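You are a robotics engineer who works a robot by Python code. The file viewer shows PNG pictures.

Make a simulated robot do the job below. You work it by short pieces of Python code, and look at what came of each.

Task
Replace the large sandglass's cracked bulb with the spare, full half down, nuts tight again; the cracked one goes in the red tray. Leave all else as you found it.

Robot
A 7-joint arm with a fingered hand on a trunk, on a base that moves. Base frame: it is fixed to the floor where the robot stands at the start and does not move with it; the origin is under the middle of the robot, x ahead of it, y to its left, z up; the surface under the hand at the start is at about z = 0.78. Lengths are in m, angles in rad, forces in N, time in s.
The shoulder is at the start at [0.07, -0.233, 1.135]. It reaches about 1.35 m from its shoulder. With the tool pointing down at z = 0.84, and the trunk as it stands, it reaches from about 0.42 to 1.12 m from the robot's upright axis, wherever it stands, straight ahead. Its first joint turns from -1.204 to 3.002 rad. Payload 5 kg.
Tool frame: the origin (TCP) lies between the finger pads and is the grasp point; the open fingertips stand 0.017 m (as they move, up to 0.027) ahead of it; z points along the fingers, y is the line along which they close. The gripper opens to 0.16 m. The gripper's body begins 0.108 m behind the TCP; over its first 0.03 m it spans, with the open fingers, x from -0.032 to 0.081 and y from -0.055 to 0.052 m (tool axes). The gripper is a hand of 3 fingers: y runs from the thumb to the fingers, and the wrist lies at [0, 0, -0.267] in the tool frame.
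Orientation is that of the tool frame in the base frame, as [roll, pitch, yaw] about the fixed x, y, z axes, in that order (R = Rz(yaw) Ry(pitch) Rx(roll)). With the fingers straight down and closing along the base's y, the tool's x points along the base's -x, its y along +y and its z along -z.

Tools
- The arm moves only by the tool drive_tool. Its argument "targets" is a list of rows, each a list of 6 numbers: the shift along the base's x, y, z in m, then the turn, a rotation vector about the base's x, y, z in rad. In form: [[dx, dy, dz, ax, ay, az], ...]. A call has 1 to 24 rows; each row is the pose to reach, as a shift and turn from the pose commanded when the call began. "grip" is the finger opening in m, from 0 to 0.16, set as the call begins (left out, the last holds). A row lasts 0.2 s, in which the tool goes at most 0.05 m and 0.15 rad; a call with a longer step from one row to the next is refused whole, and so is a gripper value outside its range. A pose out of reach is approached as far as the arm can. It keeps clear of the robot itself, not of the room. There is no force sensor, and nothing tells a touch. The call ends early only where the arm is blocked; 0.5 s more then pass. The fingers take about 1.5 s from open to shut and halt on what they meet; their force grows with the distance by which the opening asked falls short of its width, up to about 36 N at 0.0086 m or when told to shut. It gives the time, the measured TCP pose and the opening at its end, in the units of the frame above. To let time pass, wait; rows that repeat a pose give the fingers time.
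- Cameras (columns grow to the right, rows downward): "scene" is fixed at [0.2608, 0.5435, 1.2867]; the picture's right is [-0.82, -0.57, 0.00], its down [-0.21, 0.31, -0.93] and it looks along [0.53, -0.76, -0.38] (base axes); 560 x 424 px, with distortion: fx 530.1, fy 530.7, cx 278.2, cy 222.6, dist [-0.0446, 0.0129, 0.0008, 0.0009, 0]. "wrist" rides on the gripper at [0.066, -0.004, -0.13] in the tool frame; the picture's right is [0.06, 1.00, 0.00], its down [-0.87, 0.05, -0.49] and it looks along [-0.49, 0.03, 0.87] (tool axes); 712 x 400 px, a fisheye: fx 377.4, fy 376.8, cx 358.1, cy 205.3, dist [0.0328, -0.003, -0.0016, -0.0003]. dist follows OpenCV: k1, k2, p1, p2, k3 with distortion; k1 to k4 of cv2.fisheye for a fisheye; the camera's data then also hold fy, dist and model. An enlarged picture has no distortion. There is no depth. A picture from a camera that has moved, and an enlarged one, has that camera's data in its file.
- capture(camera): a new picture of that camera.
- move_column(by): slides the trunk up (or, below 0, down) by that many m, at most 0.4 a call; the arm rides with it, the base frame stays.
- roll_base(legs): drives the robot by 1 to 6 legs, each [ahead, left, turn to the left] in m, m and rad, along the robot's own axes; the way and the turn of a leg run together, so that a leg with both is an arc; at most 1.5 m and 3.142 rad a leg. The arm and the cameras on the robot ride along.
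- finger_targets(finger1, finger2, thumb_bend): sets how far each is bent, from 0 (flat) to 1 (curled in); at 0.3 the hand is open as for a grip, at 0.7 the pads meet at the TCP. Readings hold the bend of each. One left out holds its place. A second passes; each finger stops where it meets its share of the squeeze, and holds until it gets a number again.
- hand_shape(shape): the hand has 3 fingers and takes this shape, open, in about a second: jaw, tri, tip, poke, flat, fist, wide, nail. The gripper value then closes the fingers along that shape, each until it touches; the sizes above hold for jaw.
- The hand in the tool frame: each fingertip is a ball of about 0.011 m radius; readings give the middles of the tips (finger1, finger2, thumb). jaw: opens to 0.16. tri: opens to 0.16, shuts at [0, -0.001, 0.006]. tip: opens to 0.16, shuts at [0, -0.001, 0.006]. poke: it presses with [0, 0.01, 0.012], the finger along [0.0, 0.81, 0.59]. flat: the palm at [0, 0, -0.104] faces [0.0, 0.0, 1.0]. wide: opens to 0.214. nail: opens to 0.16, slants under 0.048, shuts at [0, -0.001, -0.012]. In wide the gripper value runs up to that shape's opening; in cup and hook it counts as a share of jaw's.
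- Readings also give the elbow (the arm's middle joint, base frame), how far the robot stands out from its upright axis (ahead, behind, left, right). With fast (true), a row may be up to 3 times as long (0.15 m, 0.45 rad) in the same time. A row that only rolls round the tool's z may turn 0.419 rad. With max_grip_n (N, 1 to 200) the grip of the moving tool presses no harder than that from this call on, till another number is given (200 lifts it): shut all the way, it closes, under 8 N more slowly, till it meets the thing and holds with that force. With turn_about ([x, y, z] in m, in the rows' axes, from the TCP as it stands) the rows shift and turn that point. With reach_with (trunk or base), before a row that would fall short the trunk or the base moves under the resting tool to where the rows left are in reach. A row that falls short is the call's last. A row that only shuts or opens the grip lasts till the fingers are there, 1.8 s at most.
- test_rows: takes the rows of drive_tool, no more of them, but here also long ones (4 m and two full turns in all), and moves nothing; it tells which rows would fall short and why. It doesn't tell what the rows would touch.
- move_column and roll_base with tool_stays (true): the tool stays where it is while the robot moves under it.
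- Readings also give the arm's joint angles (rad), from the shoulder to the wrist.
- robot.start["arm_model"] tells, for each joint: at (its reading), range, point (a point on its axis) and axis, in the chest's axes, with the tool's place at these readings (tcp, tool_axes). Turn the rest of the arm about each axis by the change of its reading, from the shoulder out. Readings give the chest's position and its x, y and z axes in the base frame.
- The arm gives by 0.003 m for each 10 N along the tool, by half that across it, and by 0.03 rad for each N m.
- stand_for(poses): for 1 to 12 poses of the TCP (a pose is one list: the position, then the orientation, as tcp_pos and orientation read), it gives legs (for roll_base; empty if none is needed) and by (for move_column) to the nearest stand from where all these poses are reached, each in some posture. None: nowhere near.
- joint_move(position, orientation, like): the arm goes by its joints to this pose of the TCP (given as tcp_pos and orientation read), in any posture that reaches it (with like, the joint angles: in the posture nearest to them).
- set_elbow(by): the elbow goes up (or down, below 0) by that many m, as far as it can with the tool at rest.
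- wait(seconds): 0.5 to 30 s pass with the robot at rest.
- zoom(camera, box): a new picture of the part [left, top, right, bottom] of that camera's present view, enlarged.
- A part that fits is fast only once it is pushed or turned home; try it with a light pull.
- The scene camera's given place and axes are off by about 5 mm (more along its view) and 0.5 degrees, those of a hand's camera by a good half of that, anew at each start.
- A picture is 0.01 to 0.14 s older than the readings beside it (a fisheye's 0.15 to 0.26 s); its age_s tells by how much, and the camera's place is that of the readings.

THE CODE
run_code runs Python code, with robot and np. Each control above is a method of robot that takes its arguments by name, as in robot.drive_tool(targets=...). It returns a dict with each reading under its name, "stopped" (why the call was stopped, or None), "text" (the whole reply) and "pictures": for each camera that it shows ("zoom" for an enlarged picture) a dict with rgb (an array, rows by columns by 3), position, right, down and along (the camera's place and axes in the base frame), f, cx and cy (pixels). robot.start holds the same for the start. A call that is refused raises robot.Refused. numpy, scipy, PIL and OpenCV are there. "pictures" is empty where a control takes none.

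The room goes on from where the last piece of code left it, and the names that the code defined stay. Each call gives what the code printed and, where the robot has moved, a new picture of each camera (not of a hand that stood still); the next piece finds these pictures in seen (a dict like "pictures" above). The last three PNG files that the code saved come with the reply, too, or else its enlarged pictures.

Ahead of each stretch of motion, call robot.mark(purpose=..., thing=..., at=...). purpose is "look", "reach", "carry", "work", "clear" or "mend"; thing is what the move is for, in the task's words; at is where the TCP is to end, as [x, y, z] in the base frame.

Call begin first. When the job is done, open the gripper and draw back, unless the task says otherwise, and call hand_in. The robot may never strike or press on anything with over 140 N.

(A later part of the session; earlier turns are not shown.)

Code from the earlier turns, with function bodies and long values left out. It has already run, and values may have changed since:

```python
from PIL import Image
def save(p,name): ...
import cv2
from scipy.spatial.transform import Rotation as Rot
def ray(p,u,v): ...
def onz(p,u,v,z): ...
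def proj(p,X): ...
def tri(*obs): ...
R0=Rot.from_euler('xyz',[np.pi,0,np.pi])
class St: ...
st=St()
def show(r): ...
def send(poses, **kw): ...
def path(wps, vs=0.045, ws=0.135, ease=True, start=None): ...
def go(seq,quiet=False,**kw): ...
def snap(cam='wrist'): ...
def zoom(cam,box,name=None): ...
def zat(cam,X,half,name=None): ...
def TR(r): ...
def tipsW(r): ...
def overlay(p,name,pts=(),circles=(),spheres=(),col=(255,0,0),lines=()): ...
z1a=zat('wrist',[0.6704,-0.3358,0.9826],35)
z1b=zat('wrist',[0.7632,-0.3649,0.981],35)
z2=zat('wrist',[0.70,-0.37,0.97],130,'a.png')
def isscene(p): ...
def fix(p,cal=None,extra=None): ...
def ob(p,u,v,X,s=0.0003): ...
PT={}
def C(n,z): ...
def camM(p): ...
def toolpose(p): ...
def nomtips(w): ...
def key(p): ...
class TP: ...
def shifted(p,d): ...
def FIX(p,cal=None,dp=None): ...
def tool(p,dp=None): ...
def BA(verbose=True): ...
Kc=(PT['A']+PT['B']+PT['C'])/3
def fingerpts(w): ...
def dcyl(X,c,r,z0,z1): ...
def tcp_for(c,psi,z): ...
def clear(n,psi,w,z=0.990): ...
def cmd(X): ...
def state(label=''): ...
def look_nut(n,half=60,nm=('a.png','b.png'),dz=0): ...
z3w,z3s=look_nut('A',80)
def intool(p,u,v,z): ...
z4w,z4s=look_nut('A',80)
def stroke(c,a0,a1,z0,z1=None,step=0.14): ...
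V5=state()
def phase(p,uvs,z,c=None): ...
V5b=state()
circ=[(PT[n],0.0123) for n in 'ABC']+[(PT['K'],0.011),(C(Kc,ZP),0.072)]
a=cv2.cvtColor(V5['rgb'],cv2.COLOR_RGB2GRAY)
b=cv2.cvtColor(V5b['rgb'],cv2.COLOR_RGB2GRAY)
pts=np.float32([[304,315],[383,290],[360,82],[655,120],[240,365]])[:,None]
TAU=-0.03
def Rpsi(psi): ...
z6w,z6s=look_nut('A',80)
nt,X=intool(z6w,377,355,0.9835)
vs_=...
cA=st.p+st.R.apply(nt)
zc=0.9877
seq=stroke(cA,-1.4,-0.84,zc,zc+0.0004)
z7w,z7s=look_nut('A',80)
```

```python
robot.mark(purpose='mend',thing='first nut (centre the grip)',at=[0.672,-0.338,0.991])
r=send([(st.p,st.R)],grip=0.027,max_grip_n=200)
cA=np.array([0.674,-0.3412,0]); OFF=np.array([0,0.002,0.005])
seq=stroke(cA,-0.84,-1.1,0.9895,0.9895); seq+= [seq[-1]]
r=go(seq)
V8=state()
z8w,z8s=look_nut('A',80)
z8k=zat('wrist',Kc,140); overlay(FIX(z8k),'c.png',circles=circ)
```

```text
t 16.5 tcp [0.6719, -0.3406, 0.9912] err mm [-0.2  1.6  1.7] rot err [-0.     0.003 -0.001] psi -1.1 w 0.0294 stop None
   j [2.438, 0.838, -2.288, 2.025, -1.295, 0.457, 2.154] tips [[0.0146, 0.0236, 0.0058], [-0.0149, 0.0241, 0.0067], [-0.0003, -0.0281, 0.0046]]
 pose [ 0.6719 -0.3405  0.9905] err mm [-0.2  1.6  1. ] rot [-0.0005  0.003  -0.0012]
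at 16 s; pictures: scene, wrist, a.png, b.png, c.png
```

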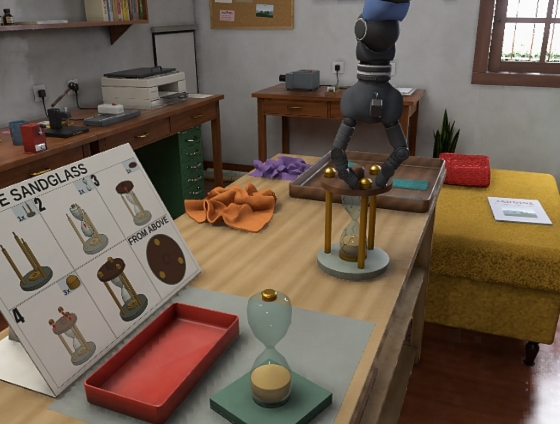

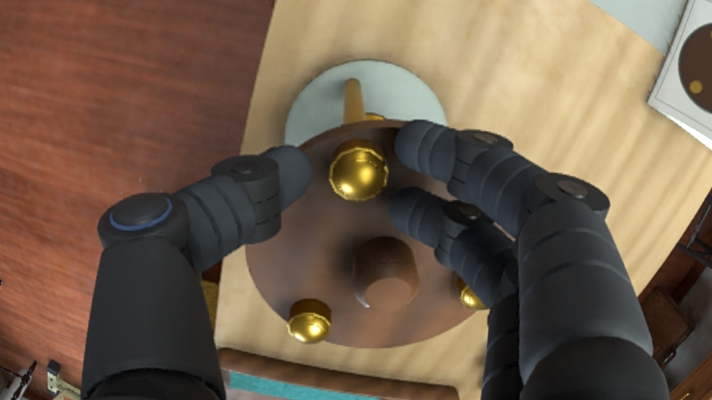

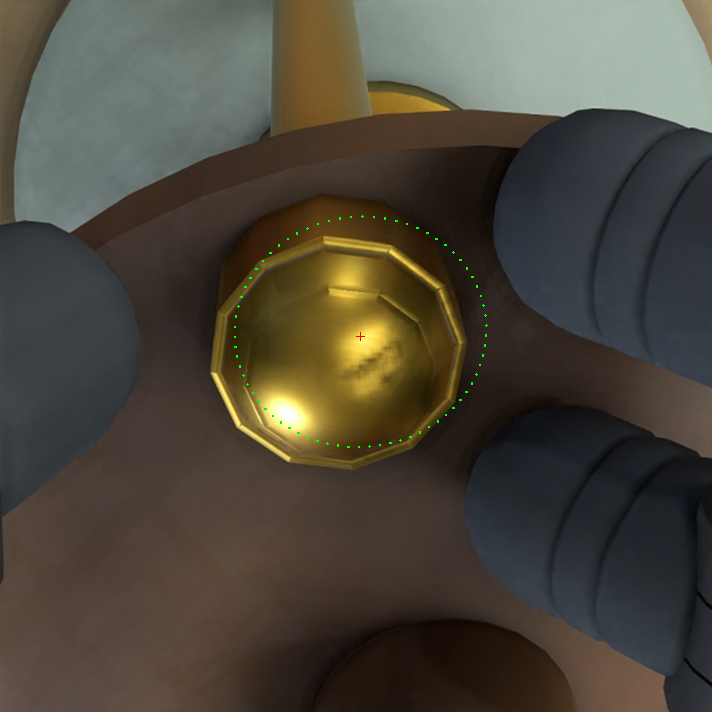

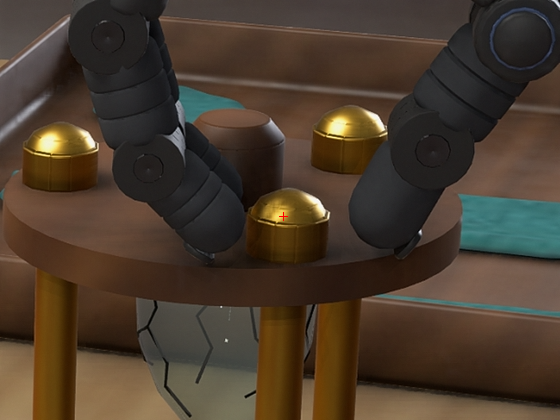

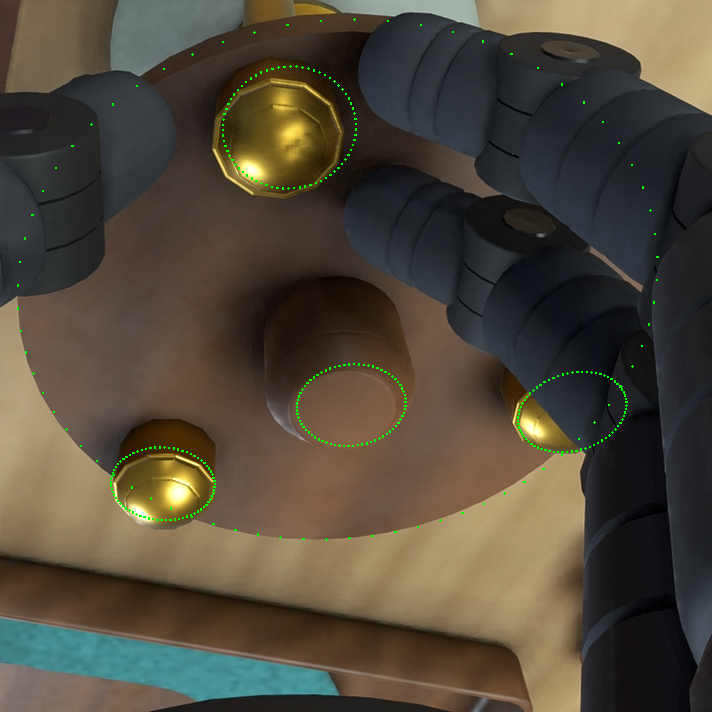

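```python
from scipy.ndimage import map_coordinates,gaussian_filter
from scipy.optimize import minimize
def fitnut(p,c0,free_z=False,rad=0.005):
    q=FIX(p); im=p['rgb'].astype(float); G=gaussian_filter(np.log(np.clip(im[...,1]-0.8*im[...,2],0,None)+15),1.0)
    t=np.linspace(0,2*np.pi,120,endpoint=False)
    def poly(c,ph,r):
        rr=r*np.cos(np.pi/12)/np.cos((t%(np.pi/6))-np.pi/12)
        return np.array(c)+np.c_[rr*np.cos(t+ph),rr*np.sin(t+ph),0*t]
    def sc(c,ph,d=0.0004,r=0.0123):
        a=proj(q,poly(c,ph,r-d)); b=proj(q,poly(c,ph,r+d))
        return np.tanh(map_coordinates(G,a.T[::-1],order=1,mode='nearest')-map_coordinates(G,b.T[::-1],order=1,mode='nearest')).mean()
    g=np.arange(-rad,rad+1e-6,0.0005)
    best=max(((sc(c0+[x,y,0],0,0.0007),x,y) for x in g for y in g))
    c=c0+[best[1],best[2],0]; outs=[]
    for ph in np.radians([0,10,20]):
        if free_z: f=lambda x:-sc(c+np.r_[x[0],x[1],0]/1000+x[3]/1000*(q['position']-c)/(q['position']-c)[2],x[2]/10,0.00025)
        else: f=lambda x:-sc(c+np.r_[x[0],x[1],0]/1000,x[2]/10,0.00025)
        x0=np.array([0,0,ph*10]+([0] if free_z else []),float)
        s=minimize(f,x0,method='Nelder-Mead',options=dict(initial_simplex=np.vstack([x0,x0+0.4*np.eye(len(x0))]),xatol=0.01,fatol=1e-4)); outs.append(s)
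    s=min(outs,key=lambda s:s.fun); x=s.x
    c2=c+np.r_[x[0],x[1],0]/1000+(x[3]/1000*(q['position']-c)/(q['position']-c)[2] if free_z else 0)
    P,R=tool(p)
    return dict(c=c2,ph=round(float(np.degrees(x[2]/10)%30),1),score=round(-float(s.fun),2),t=R.inv().apply(c2-P))
for p in (z3w,z4w,z6w,z7w,z8w): print(fitnut(p,PT['A']),fitnut(p,PT['A'],True)['t'])
print(fitnut(z1a,PT['A']),fitnut(z1b,PT['B']),fitnut(z2,PT['A']),fitnut(z2,PT['C']),fitnut(z8k,PT['C']))
```

```text
{'c': array([ 0.6736, -0.3361,  0.9836]), 'ph': 12.4, 'score': 0.64, 't': array([-0.0002,  0.0025,  0.0079])} [0.0005 0.0024 0.0066]
{'c': array([ 0.6736, -0.3372,  0.9836]), 'ph': 12.1, 'score': 0.44, 't': array([-0.0012,  0.0021,  0.0082])} [-0.0002  0.002   0.0064]
{'c': array([ 0.675 , -0.3398,  0.9836]), 'ph': 20.2, 'score': 0.62, 't': array([-0.0016,  0.002 ,  0.0052])} [-0.0008  0.0019  0.0035]
{'c': array([ 0.6748, -0.3411,  0.9836]), 'ph': 8.7, 'score': 0.23, 't': array([-0.0032, -0.0007,  0.0079])} [-0.0017 -0.0008  0.0054]
{'c': array([ 0.6722, -0.3408,  0.9836]), 'ph': 6.8, 'score': 0.6, 't': array([-0.0003, -0.0001,  0.0069])} [ 0.0005 -0.0001  0.0054]
{'c': array([ 0.6729, -0.3377,  0.9836]), 'ph': 13.1, 'score': 0.57, 't': array([ 0.0068, -0.0119,  0.0754])} {'c': array([ 0.7657, -0.3668,  0.9834]), 'ph': 12.9, 'score': 0.41, 't': array([-0.0904, -0.0122,  0.0753])} {'c': array([ 0.6733, -0.3383,  0.9836]), 'ph': 12.3, 'score': 0.4, 't': array([-0.0019, -0.0004,  0.0438])} {'c': array([ 0.694 , -0.4325,  0.9836]), 'ph': 12.5, 'score': 0.21, 't': array([-0.0982,  0.0036,  0.0435])} {'c': array([ 0.6951, -0.4335,  0.9836]), 'ph': 16.0, 'score': 0.23, 't': array([-0.0934, -0.0216,  0.0063])}
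at 16 s; pictures: none, as the robot has not moved
```

```python
import inspect
nt=fitnut(z8w,PT['A'])['t']
cA=st.p+st.R.apply(nt); print(cA); cA[2]=0
zc=0.9872
robot.mark(purpose='work',thing='first nut (unscrew)',at=[0.672,-0.339,0.99])
r=go([(tcp_for(cA,-1.1,zc),-1.1)],quiet=True)
r=go([(st.p,st.psi)],grip=0.009)
seq=stroke(cA,-1.1,0.17,zc,zc+0.0006); seq.append(seq[-1])
r=go(seq)
V9=state()
z9w,z9s=look_nut('A',80)
print(fitnut(z9w,PT['A']))
```

```text
[ 0.6723 -0.3424  0.9826]
t 18.3 tcp [0.6694, -0.3412, 0.9899] err mm [-1.   2.2  2.7] rot err [-0.001  0.004 -0.001] psi -1.1 w 0.0172 stop None
   j [2.438, 0.841, -2.288, 2.03, -1.299, 0.456, 2.155] tips [[0.0154, 0.0155, 0.0055], [-0.0149, 0.0176, 0.0073], [-0.0008, -0.019, 0.0035]]
t 20.8 tcp [0.6729, -0.3434, 0.9896] err mm [0.2 1.1 1.8] rot err [-0.004  0.003  0.004] psi 0.17 w 0.0134 stop None
   j [2.487, 0.803, -2.379, 2.005, -1.236, 0.515, 0.867] tips [[0.0148, 0.0139, 0.0051], [-0.015, 0.0162, 0.006], [0.0003, -0.0171, 0.0039]]
 pose [ 0.6731 -0.3449  0.9905] err mm [ 0.4 -0.4  2.7] rot [-0.0032  0.0024  0.0025]
{'c': array([ 0.6736, -0.3417,  0.9836]), 'ph': 10.9, 'score': 0.28, 't': array([-0.001 ,  0.0029,  0.007 ])}
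at 21 s; pictures: scene, wrist, a.png, b.png
```

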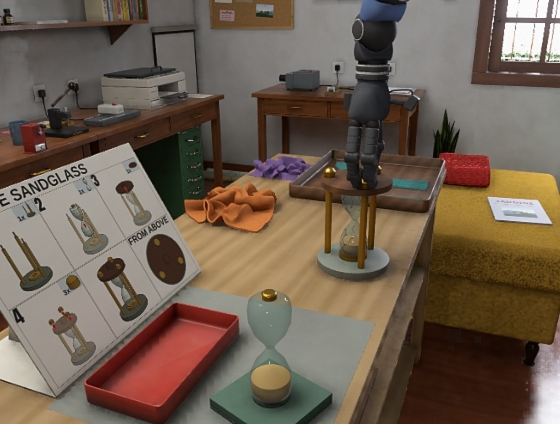

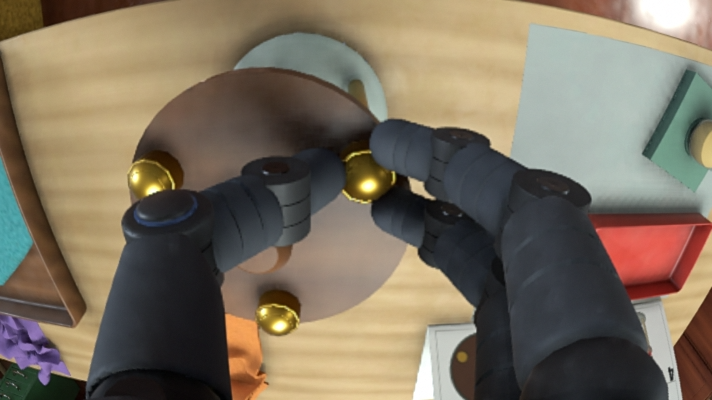

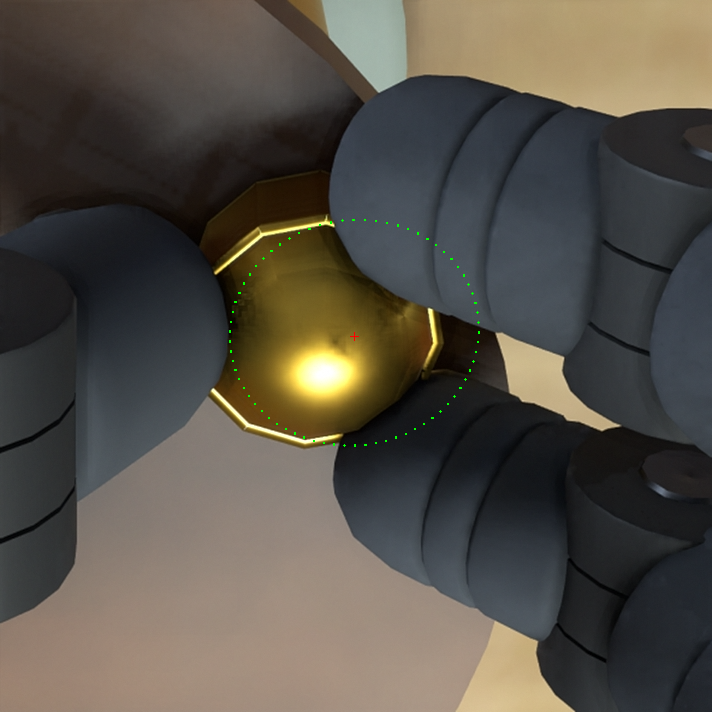

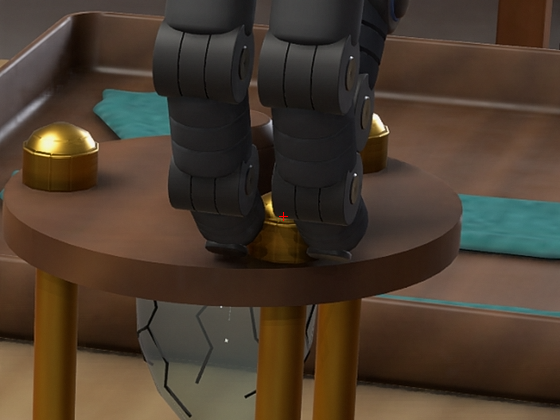

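```python
def back(c,a0,a1,z0,z1,lift=0.003,w=0.027):
    send([(st.p,st.R)],grip=w)
    n=int(np.ceil(abs(a1-a0)/0.33)); seq=[]
    for i in range(1,n+1):
        f=i/n; z=z0+(z1-z0)*f+(lift if i<n else lift*0.5); seq.append((tcp_for(c,a0+(a1-a0)*f,z),a0+(a1-a0)*f))
    seq.append((tcp_for(c,a1,z1),a1))
    return go(seq,fast=True)
back(cA,0.17,-1.15,zc,0.9885)
V10=state()
z10w,z10s=look_nut('A',80)
print(fitnut(z10w,PT['A']),fitnut(z10w,PT['A'],True))
zoom('scene',[340,168,390,205],'c.png');
```

```text
t 23.5 tcp [0.6697, -0.34, 0.9916] err mm [-0.7  3.3  3.1] rot err [-0.001  0.004 -0.005] psi -1.15 w 0.0272 stop None
   j [2.44, 0.841, -2.286, 2.032, -1.3, 0.456, 2.211] tips [[0.0152, 0.0238, 0.0062], [-0.0148, 0.024, 0.0072], [-0.0003, -0.0256, 0.005]]
 pose [ 0.6699 -0.341   0.9905] err mm [-0.5  2.2  2. ] rot [ 0.      0.0041 -0.0036]
{'c': array([ 0.6736, -0.3407,  0.9836]), 'ph': 8.9, 'score': 0.54, 't': array([-0.0012,  0.0033,  0.0071])} {'c': array([ 0.6729, -0.3396,  0.986 ]), 'ph': 9.6, 'score': 0.65, 't': array([0.0001, 0.0032, 0.0047])}
at 24 s; pictures: scene, wrist, a.png, b.png, c.png
```

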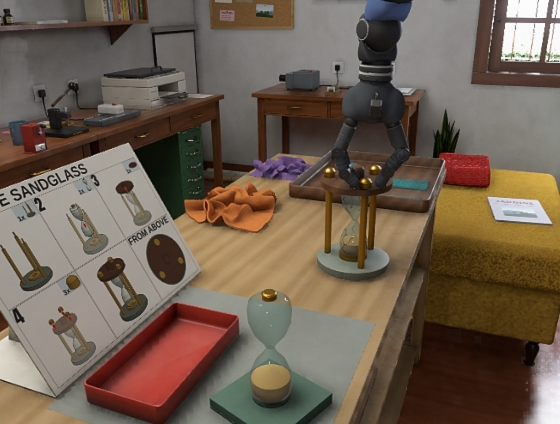

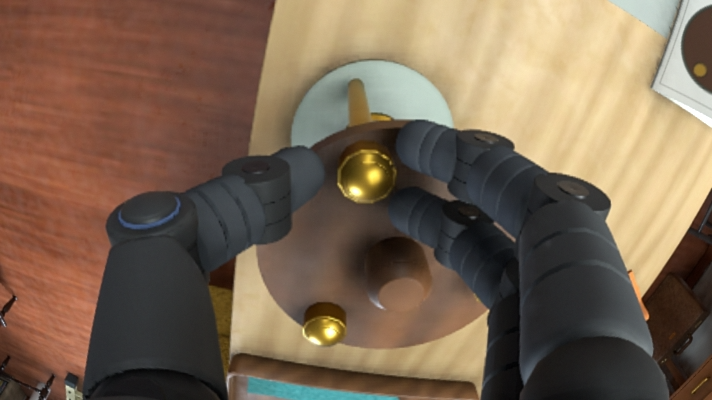

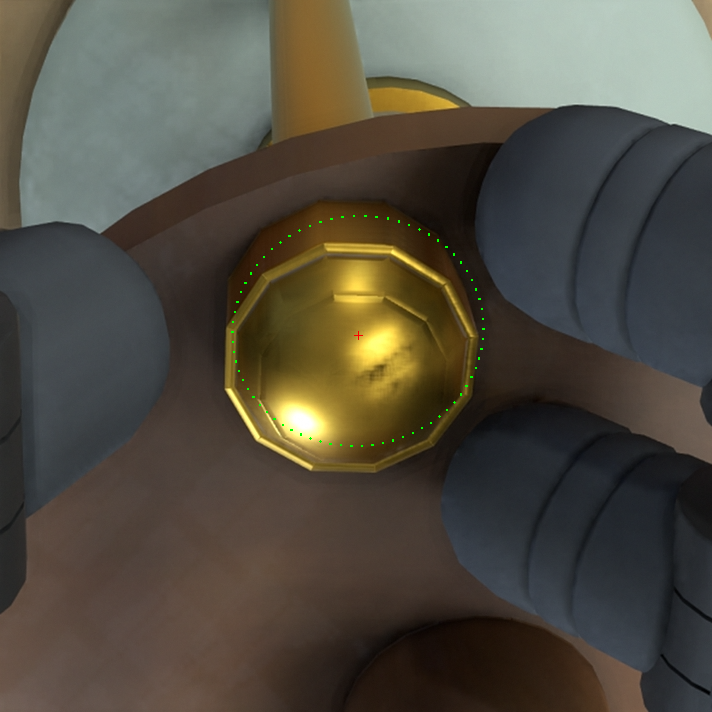

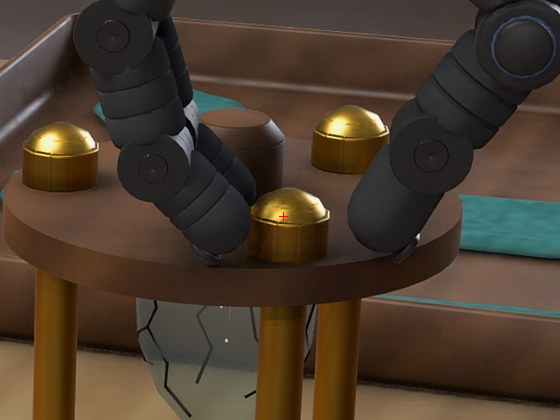

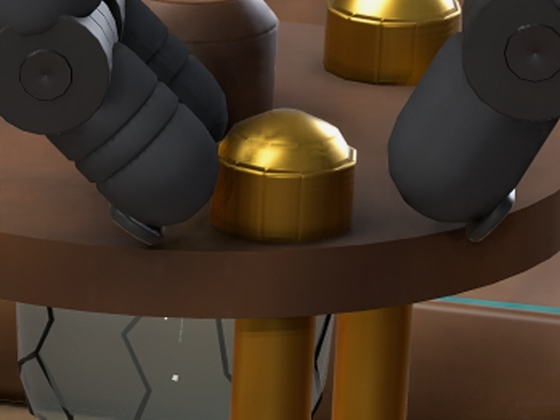

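```python
def gray(p): return cv2.cvtColor(p['rgb'],cv2.COLOR_RGB2GRAY).astype(np.float32)
def shift(p,q,box,m=12):
    l,t,r_,b=box; A=gray(p)[t:b,l:r_]; B=gray(q)[max(t-m,0):b+m,max(l-m,0):r_+m]
    M=cv2.matchTemplate(B,A,cv2.TM_CCOEFF_NORMED); y,x=np.unravel_index(M.argmax(),M.shape)
    def sub(a,b,c): return 0.5*(a-c)/(a-2*b+c)
    dx=sub(M[y,x-1],M[y,x],M[y,x+1]) if 0<x<M.shape[1]-1 else 0; dy=sub(M[y-1,x],M[y,x],M[y+1,x]) if 0<y<M.shape[0]-1 else 0
    return np.round([x+dx-(l-max(l-m,0)),y+dy-(t-max(t-m,0)),M.max()],2)
for n,q in dict(z6s=z6s,z8s=z8s,z10s=z10s).items():
    print(n,'A',shift(z3s,q,(258,180,312,235)),'B',shift(z3s,q,(20,115,100,195)),'C',shift(z3s,q,(312,100,355,175)),'post',shift(z3s,q,(245,295,305,330)))
Image.fromarray(np.hstack([cv2.resize(q['rgb'][170:280,225:345],None,fx=3,fy=3,interpolation=cv2.INTER_CUBIC) for q in (z3s,z6s,z8s,z10s)])).save('a.png')
```

```text
z6s A [ 0.17 -0.08  0.99] B [0.08 0.01 0.99] C [0.03 0.01 1.  ] post [-0.04 -0.    1.  ]
z8s A [ 6.34 -1.35  0.95] B [0.55 0.69 0.97] C [-1.13 -1.35  0.98] post [ 3.84 -2.36  0.74]
z10s A [ 5.54 -1.92  0.96] B [0.5  0.7  0.97] C [-1.13 -1.34  0.98] post [ 3.84 -2.35  0.74]
at 24 s; pictures: a.png
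```

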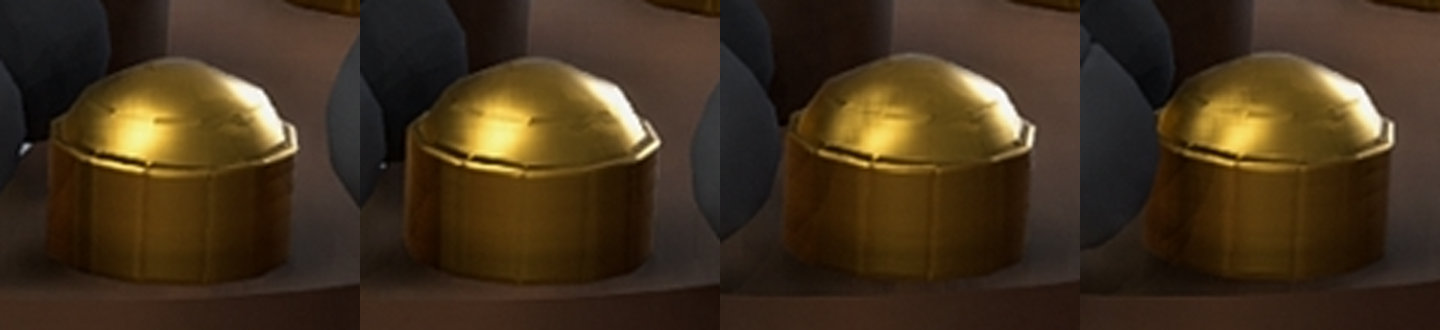

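```python
SB=None
def rise(n='A'):
    q=zat('scene',PT[n],44); return q
def turn(c,a0,a1,z0,z1,w=0.009,**kw):
    s=(tcp_for(c,a0,z0),a0)
    return go([s,s]+stroke(c,a0,a1,z0,z1,step=0.145),quiet=True,grip=w,**kw)
def back(c,a0,a1,z0,z1,lift=0.003,w=0.027):
    n=int(np.ceil(abs(a1-a0)/0.35)); seq=[(st.p.copy(),a0)]
    for i in range(1,n+1):
        f=i/n; z=z0+(z1-z0)*f+(lift if i<n else lift*0.5); seq.append((tcp_for(c,a0+(a1-a0)*f,z),a0+(a1-a0)*f))
    seq.append((tcp_for(c,a1,z1),a1))
    return go(seq,quiet=True,fast=True,grip=w)
def brief(r): print('  t',r['time_s'],'err',np.round((np.array(r['tcp_pos'])-st.p)*1000,1),'w',r['width'],'tips y',[t[1] for t in r['fingertips']],'z',[t[2] for t in r['fingertips']],r['stopped'] or '')
PT['A']=np.array([0.6728,-0.3403,0.9838])
for k in range(2):
    zw_=zat('wrist',PT['A'],70); f=fitnut(zw_,PT['A'],rad=0.003)
    cn=st.p+st.R.apply(f['t']); print('nut in tool',f['t'],'ph',f['ph'],'c',cn); cA[:2]=0.5*cA[:2]+0.5*cn[:2]
    brief(turn(cA,-1.15,0.22,0.9875,0.988))
    brief(back(cA,0.22,-1.15,0.988,0.9885))
    q=zoom('scene',[325,150,413,216])
    q=zat('scene',np.array([0.673,-0.3377,0.9836]),44)
    print('A',shift(z3s,q,(258,180,312,235)),'B',shift(z3s,q,(20,115,100,195)),'C',shift(z3s,q,(312,100,355,175)))
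zw_=zat('wrist',PT['A'],70,'a.png'); print(fitnut(zw_,PT['A'],rad=0.003)); zoom('scene',[340,168,390,205],'b.png');
```

```text
nut in tool [-0.001   0.0033  0.0068] ph 9.0 c [ 0.674  -0.3428  0.9818]
  t 26.4 err [-1.   1.3  2.4] w 0.0155 tips y [0.0149, 0.0152, -0.0172] z [0.0053, 0.0052, 0.0027] 
  t 28.7 err [-0.6  1.9  1.3] w 0.0275 tips y [0.024, 0.023, -0.0251] z [0.0057, 0.006, 0.0048] 
A [ 5.51 -2.67  0.95] B [0.5  0.52 0.97] C [-1.15 -1.34  0.98]
nut in tool [-0.0009  0.0027  0.0066] ph 27.1 c [ 0.6743 -0.3431  0.982 ]
  t 31.4 err [-2.5  0.7  1.6] w 0.0145 tips y [0.0131, 0.0169, -0.0176] z [0.0039, 0.0059, 0.0043] 
  t 33.7 err [-1.   2.5  2.2] w 0.0278 tips y [0.0237, 0.0248, -0.0262] z [0.0052, 0.0057, 0.0049] 
A [ 5.3  -3.12  0.97] B [0.26 0.5  0.97] C [-1.37 -1.18  0.99]
{'c': array([ 0.6736, -0.3398,  0.9838]), 'ph': 1.6, 'score': 0.55, 't': array([0.0001, 0.0029, 0.007 ])}
at 34 s; pictures: scene, wrist, a.png, b.png
```

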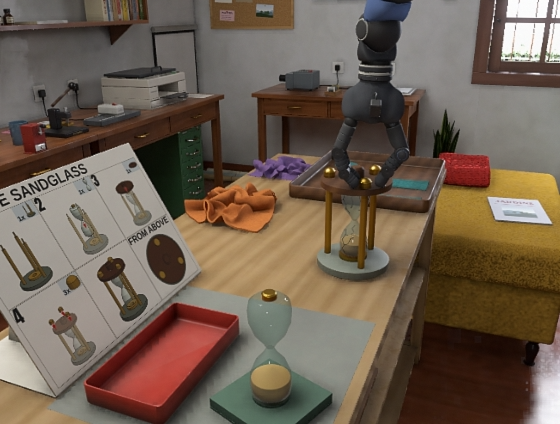

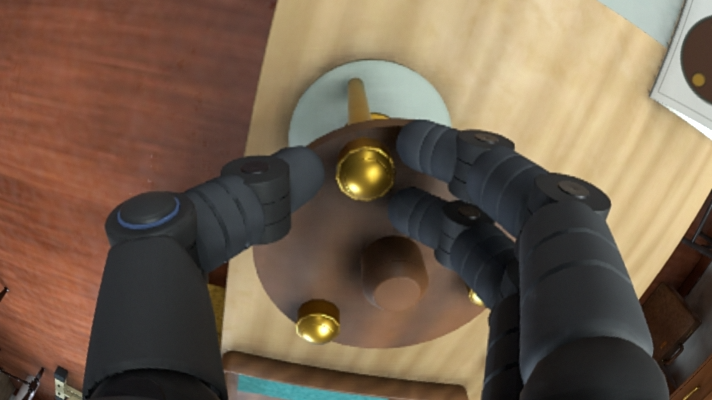

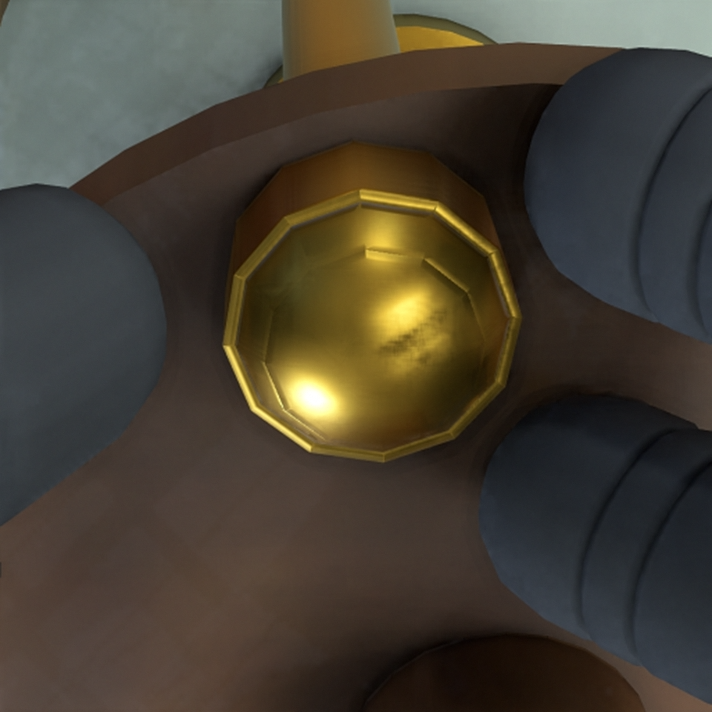

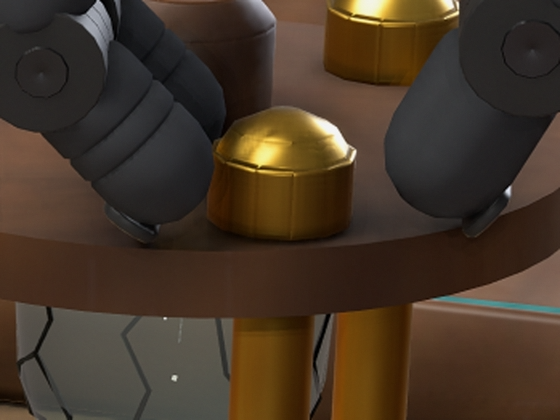

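```python
def sceneA(): return zat('scene',np.array([0.673,-0.3377,0.9836]),44)
def turn(c,a0,a1,z0,z1,w=0.009,pull=0,**kw):
    s=(tcp_for(c,a0,z0),a0); seq=[s,s]+stroke(c,a0,a1,z0,z1,step=0.146)
    if pull: seq+=[(seq[-1][0]+[0,0,pull],a1)]
    return go(seq,quiet=True,grip=w,**kw)
zw_=zat('wrist',PT['A'],70); f=fitnut(zw_,PT['A'],rad=0.003)
cn=st.p+st.R.apply(f['t']); cA[:2]=0.5*cA[:2]+0.5*cn[:2]
brief(turn(cA,-1.15,0.22,0.9885,0.9895,w=0.011,pull=0.002))
zw_=zat('wrist',PT['A'],70,'a.png'); print(fitnut(zw_,PT['A'],rad=0.003)); zoom('scene',[340,168,390,205],'b.png');
```

```text
  t 37.3 err [-0.8  2.3  0.4] w 0.0147 tips y [0.0156, 0.0155, -0.0179] z [0.0051, 0.0052, 0.0038] 
{'c': array([ 0.6722, -0.3402,  0.9838]), 'ph': 21.0, 'score': 0.3, 't': array([0.0003, 0.0026, 0.0061])}
at 37 s; pictures: scene, wrist, a.png, b.png
```

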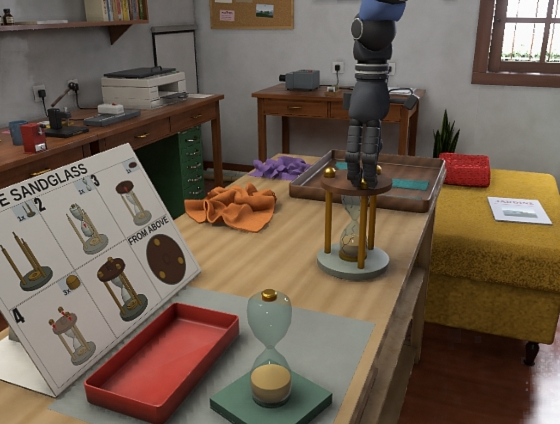

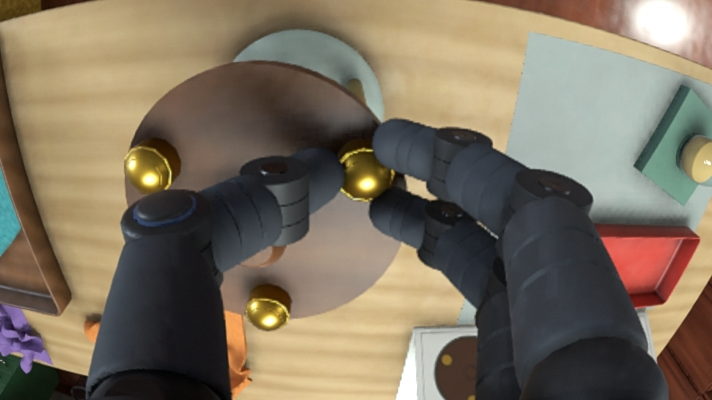

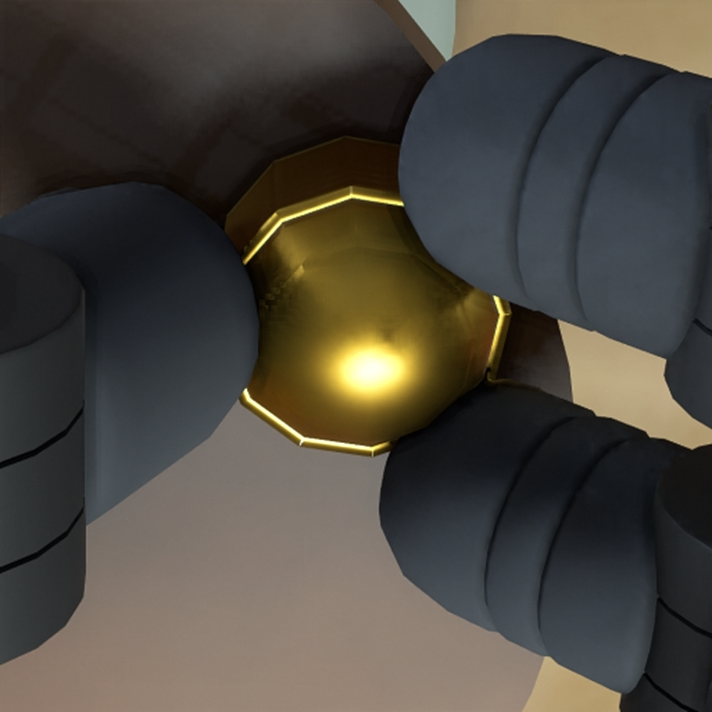

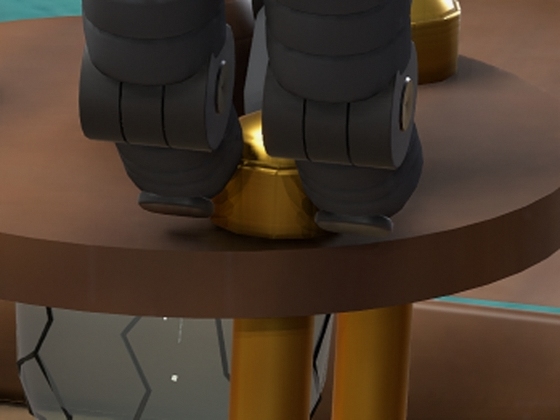

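```python
ref=zoom('scene',[340,168,390,205]); strip=[ref['rgb'][90:270,190:350]]
A0,A1=-1.36,0.22
zc=0.9900
for k in range(3):
    brief(back(cA,A1,A0,zc+0.001,zc,lift=0.002,w=0.029))
    zw_=zat('wrist',PT['A'],70); f=fitnut(zw_,PT['A'],rad=0.003)
    cn=st.p+st.R.apply(f['t']); print('nut in tool',f['t'],'ph',f['ph'],'c',cn); cA[:2]=0.6*cA[:2]+0.4*cn[:2]
    q=sceneA(); print('A',shift(z3s,q,(258,180,312,235)),'B',shift(z3s,q,(20,115,100,195)))
    brief(turn(cA,A0,A1,zc,zc+0.0005,w=0.011,pull=0.002))
    q=zoom('scene',[340,168,390,205]); s=shift(ref,q,(238,150,290,245),25); print('held shift',s); strip.append(q['rgb'][90:270,190:350])
    zc+=0.00025; PT['A'][2]+=0.00025
    if s[1]<-(5+1.3*(k+1)): print('free?'); break
Image.fromarray(cv2.resize(np.hstack(strip),None,fx=2,fy=2)).save('a.png')
```

```text
t 39.8 err [-0.2  0.4  1.5] w 0.0288 tips y [0.0262, 0.0251, -0.0262] z [0.0057, 0.006, 0.0051] 
nut in tool [0.0004 0.0016 0.0076] ph 19.5 c [ 0.6738 -0.3423  0.9824]
A [ 4.8  -3.87  0.98] B [-0.2   0.5   0.97]
  t 43.6 err [-0.7  3.   1.1] w 0.0133 tips y [0.0163, 0.0147, -0.018] z [0.0056, 0.0063, 0.0039] 
held shift [ 2.85 -0.93  0.85]
  t 46.3 err [-0.1  1.7  1.9] w 0.0294 tips y [0.0243, 0.0254, -0.0258] z [0.0058, 0.0065, 0.0042] 
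nut in tool [0.001  0.0023 0.0093] ph 14.6 c [ 0.6742 -0.3414  0.981 ]
A [ 4.53 -4.63  0.98] B [0.28 0.5  0.97]
  t 50.0 err [-0.9  2.2  1.9] w 0.0143 tips y [0.0146, 0.0144, -0.0175] z [0.0051, 0.0049, 0.0042] 
held shift [ 4.76 -2.12  0.8 ]
  t 52.6 err [-1.   1.4  1.6] w 0.029 tips y [0.0238, 0.024, -0.0268] z [0.0063, 0.0063, 0.0049] 
nut in tool [-0.0003  0.0033  0.0082] ph 9.8 c [ 0.6755 -0.342   0.9824]
A [ 5.44 -5.38  0.98] B [0.26 0.5  0.97]
  t 56.5 err [-0.5  0.9  3.4] w 0.0124 tips y [0.0136, 0.0137, -0.0164] z [0.0048, 0.0041, 0.0033] 
held shift [ 4.01 -3.02  0.74]
at 56 s; pictures: scene, wrist, a.png
```

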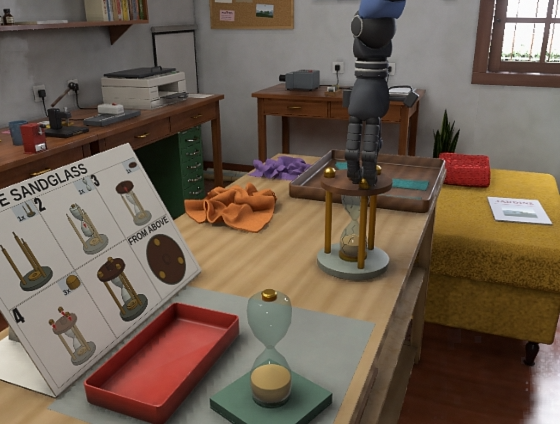

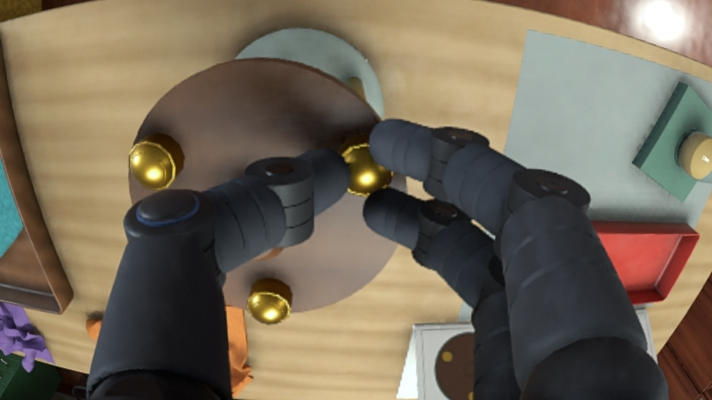

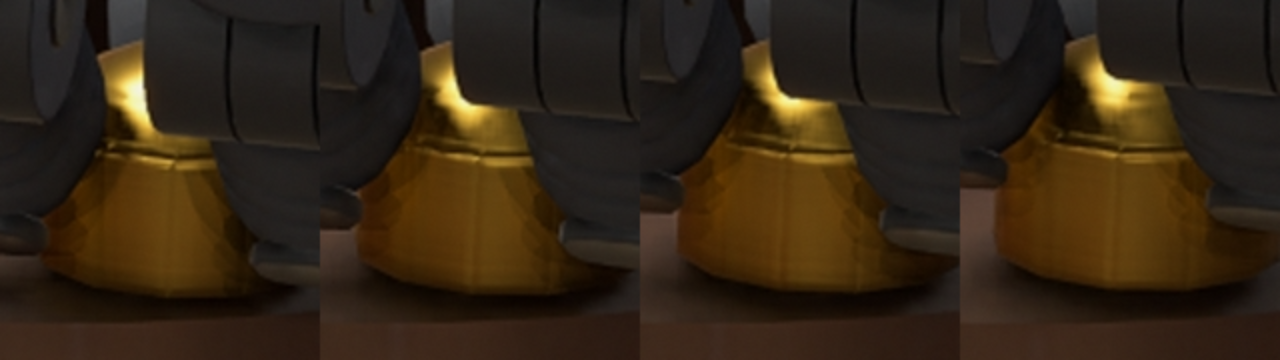

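```python
zc=0.9888; hs=-3.0
for k in range(4):
    brief(back(cA,A1,A0,zc+0.002,zc,lift=0.002,w=0.029))
    PT['A'][2]+=0.00024
    zw_=zat('wrist',PT['A'],70); f=fitnut(zw_,PT['A'],rad=0.003)
    cn=st.p+st.R.apply(f['t']); print('nut in tool',f['t'],'ph',f['ph'],'c',cn); cA[:2]=0.6*cA[:2]+0.4*cn[:2]
    q=sceneA(); print('A',shift(z3s,q,(258,180,312,235),20),'B',shift(z3s,q,(20,115,100,195)))
    brief(turn(cA,A0,A1,zc,zc,w=0.011,pull=0.0025))
    q=zoom('scene',[340,168,390,205]); s=shift(ref,q,(238,150,290,245),25); print('held shift',s); strip.append(q['rgb'][90:270,190:350])
    if s[1]<hs-3.5: print('free?'); break
    hs=s[1]
Image.fromarray(cv2.resize(np.hstack(strip[-5:]),None,fx=2,fy=2)).save('a.png')
```

```text
t 59.0 err [-0.9  1.9  0.2] w 0.0289 tips y [0.0254, 0.025, -0.0267] z [0.006, 0.0054, 0.0049] 
nut in tool [0.0009 0.0017 0.005 ] ph 15.0 c [ 0.6741 -0.3412  0.9839]
A [ 4.61 -5.91  0.99] B [-0.01  0.48  0.97]
  t 63.3 err [0.4 1.8 1.5] w 0.0121 tips y [0.0161, 0.0239, -0.0165] z [0.0063, 0.0084, 0.0051] 
held shift [-15.12  -5.31   0.54]
  t 65.5 err [0.3 1.4 2.7] w 0.0306 tips y [0.0292, 0.0232, -0.0268] z [0.0067, 0.0065, 0.0036] 
nut in tool [0.0003 0.0039 0.0069] ph 19.8 c [ 0.6763 -0.341   0.982 ]
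A [  4.14 -11.04   0.49] B [-12.     1.11   0.54]
  t 69.6 err [-0.2  3.8  2.6] w 0.0114 tips y [0.0282, 0.0089, -0.0102] z [0.0075, 0.0045, 0.0035] 
held shift [-22.65  11.1    0.34]
  t 72.1 err [-1.1  3.5  3.9] w 0.0288 tips y [0.0241, 0.0268, -0.0277] z [0.0062, 0.0058, 0.0052] 
nut in tool [ 0.0019 -0.0045  0.0067] ph 26.9 c [ 0.6685 -0.3409  0.982 ]
A [20.   -8.22  0.93] B [9.76 8.89 0.48]
  t 75.4 err [1.5 0.7 0. ] w 0.0155 tips y [0.0135, 0.0129, -0.0193] z [0.0052, 0.0041, 0.0046] 
held shift [-10.05 -14.83   0.7 ]
free?
at 75 s; pictures: scene, wrist, a.png
```

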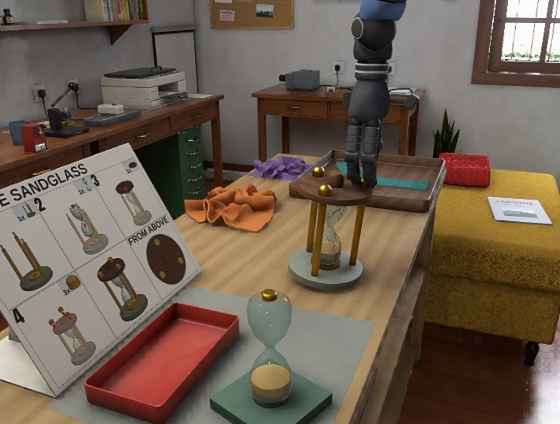

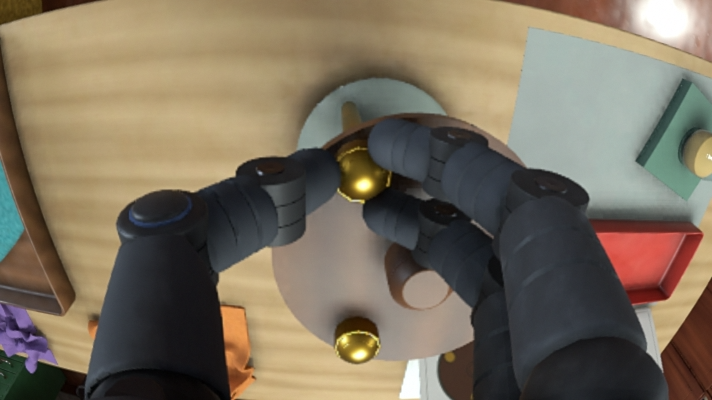

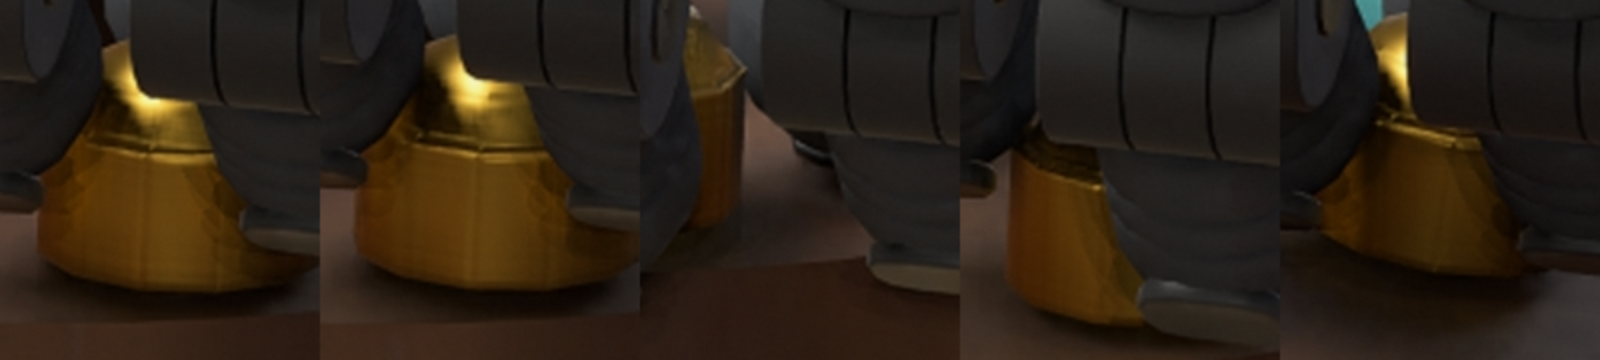

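```python
m1=zoom('scene',[260,150,420,300],'a.png')
m2=zoom('wrist',[230,60,530,380],'b.png')
m3=zoom('scene',[275,225,380,300],'c.png')
print(st.last['text'])
```

```text
time_s: 75.4
tcp_pos: [0.6745, -0.3426, 0.9913]
orientation: [3.112, 0.005, -2.93]
width: 0.0155
shape: jaw
bend: [0.69, 0.7, 0.65]
fingertips: [[0.0144, 0.0135, 0.0052], [-0.0148, 0.0129, 0.0041], [-0.0009, -0.0193, 0.0046]]
joint angles: [2.482, 0.808, -2.365, 2.005, -1.243, 0.511, 0.831]
elbow: [0.3405, -0.6198, 1.4394]
joints allow a turn about the tool's z of: [2.094, -3.84]
trunk travel left (down, up): [-0.525, 0.415]
robot x, y, heading: [0.0004, -0.0019, 0.002]
stands out: [0.738, 0.28, 0.28, 0.727]
chest position: [0.0054, -0.0047, 1.1346]
chest axes: [[1.0, 0.0001, -0.0043], [-0.0001, 1.0, 0.0046], [0.0043, -0.0046, 1.0]]
at 76 s; pictures: a.png, b.png, c.png
```

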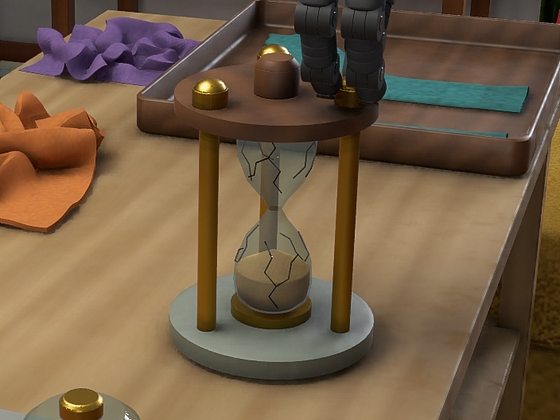

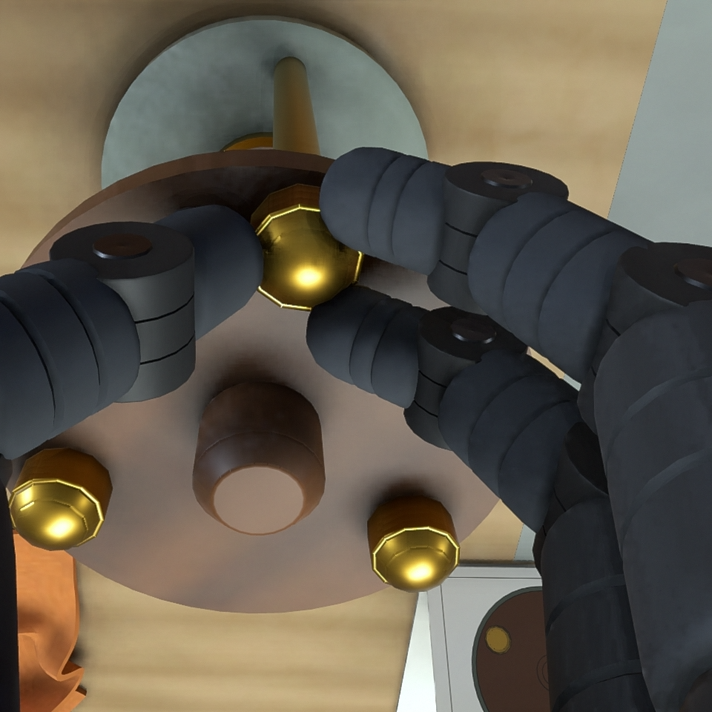

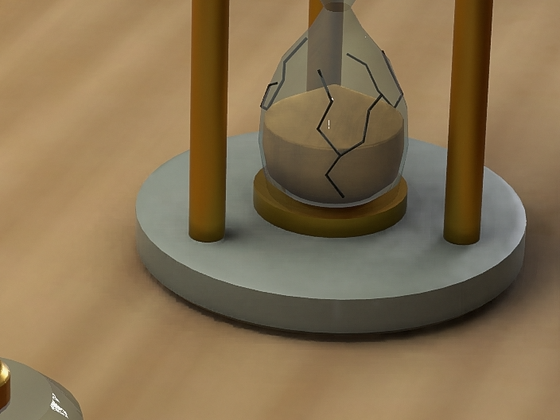

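```python
m4=zoom('scene',[300,155,388,221],'a.png')
m5=zoom('scene',[335,165,385,202],'b.png')
for n,c0 in dict(A=[0.6725,-0.341,0.9855],B=[0.757,-0.292,0.9836],C=[0.757,-0.388,0.9836]).items():
    print(n,fitnut(m2,np.array(c0),rad=0.009))
print(onz(FIX(m2),60,500,0.9836),onz(FIX(m2),415,558,0.9836),onz(FIX(m2),259,499,0.998))
print('B',tri((FIX(m2),415,558),(FIX(m1),211,91)),'K',tri((FIX(m2),259,499),(FIX(m1),277,57)))
print('feet',onz(FIX(m3),207,234,0.80),onz(FIX(m3),462,236,0.80),onz(FIX(m2),289,72,0.80))
```

```text
A {'c': array([ 0.6724, -0.3413,  0.9855]), 'ph': 22.3, 'score': 0.24, 't': array([-0.0003, -0.0001,  0.0079])}
B {'c': array([ 0.7528, -0.2864,  0.9836]), 'ph': 4.8, 'score': 0.23, 't': array([-0.0905,  0.0363,  0.0111])}
C {'c': array([ 0.7604, -0.3837,  0.9836]), 'ph': 2.4, 'score': 0.24, 't': array([-0.0772, -0.0603,  0.0083])}
[ 0.7556 -0.3831  0.9836] [ 0.7531 -0.2864  0.9836] [ 0.7292 -0.3365  0.998 ]
B (array([ 0.752 , -0.2867,  0.9831]), [np.float64(0.0010892150686391904), np.float64(0.0010892150686393053)]) K (array([ 0.7284, -0.3367,  0.9983]), [np.float64(0.00038254556232012805), np.float64(0.00038254556232003237)])
feet [ 0.7533 -0.2914  0.8   ] [ 0.6717 -0.3445  0.8   ] [ 0.6716 -0.3428  0.8   ]
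at 76 s; pictures: a.png, b.png
```

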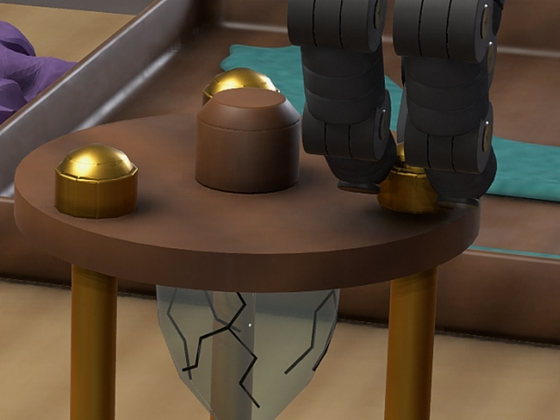

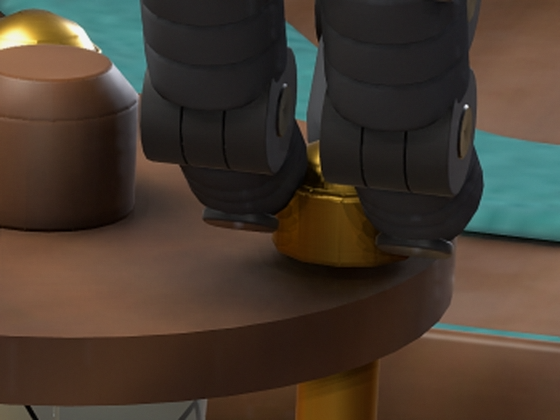

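```python
robot.mark(purpose='work',thing='first nut (light pull)',at=[0.674,-0.343,0.995])
r=go([(st.p+[0,0,0.003],st.psi)]*2)
m6=zoom('scene',[300,155,388,221],'a.png')
m7=zoom('scene',[335,165,385,202],'b.png')
print('B',shift(m4,m6,(50,135,145,225)),'K',shift(m4,m6,(195,85,300,195)),'nut',shift(m5,m7,(290,185,370,272),30))
```

```text
t 76.8 tcp [0.6729, -0.3419, 0.9968] err mm [-0.1  1.4  2.5] rot err [-0. -0. -0.] psi 0.22 w 0.014 stop None
   j [2.487, 0.81, -2.363, 2.005, -1.246, 0.518, 0.819] tips [[0.0144, 0.0135, 0.0052], [-0.0149, 0.0112, 0.0032], [-0.0009, -0.0193, 0.0046]]
B [ 0.02 -0.01  1.  ] K [-0.   -0.02  1.  ] nut [4.97 0.78 0.87]
at 77 s; pictures: scene, wrist, a.png, b.png
```

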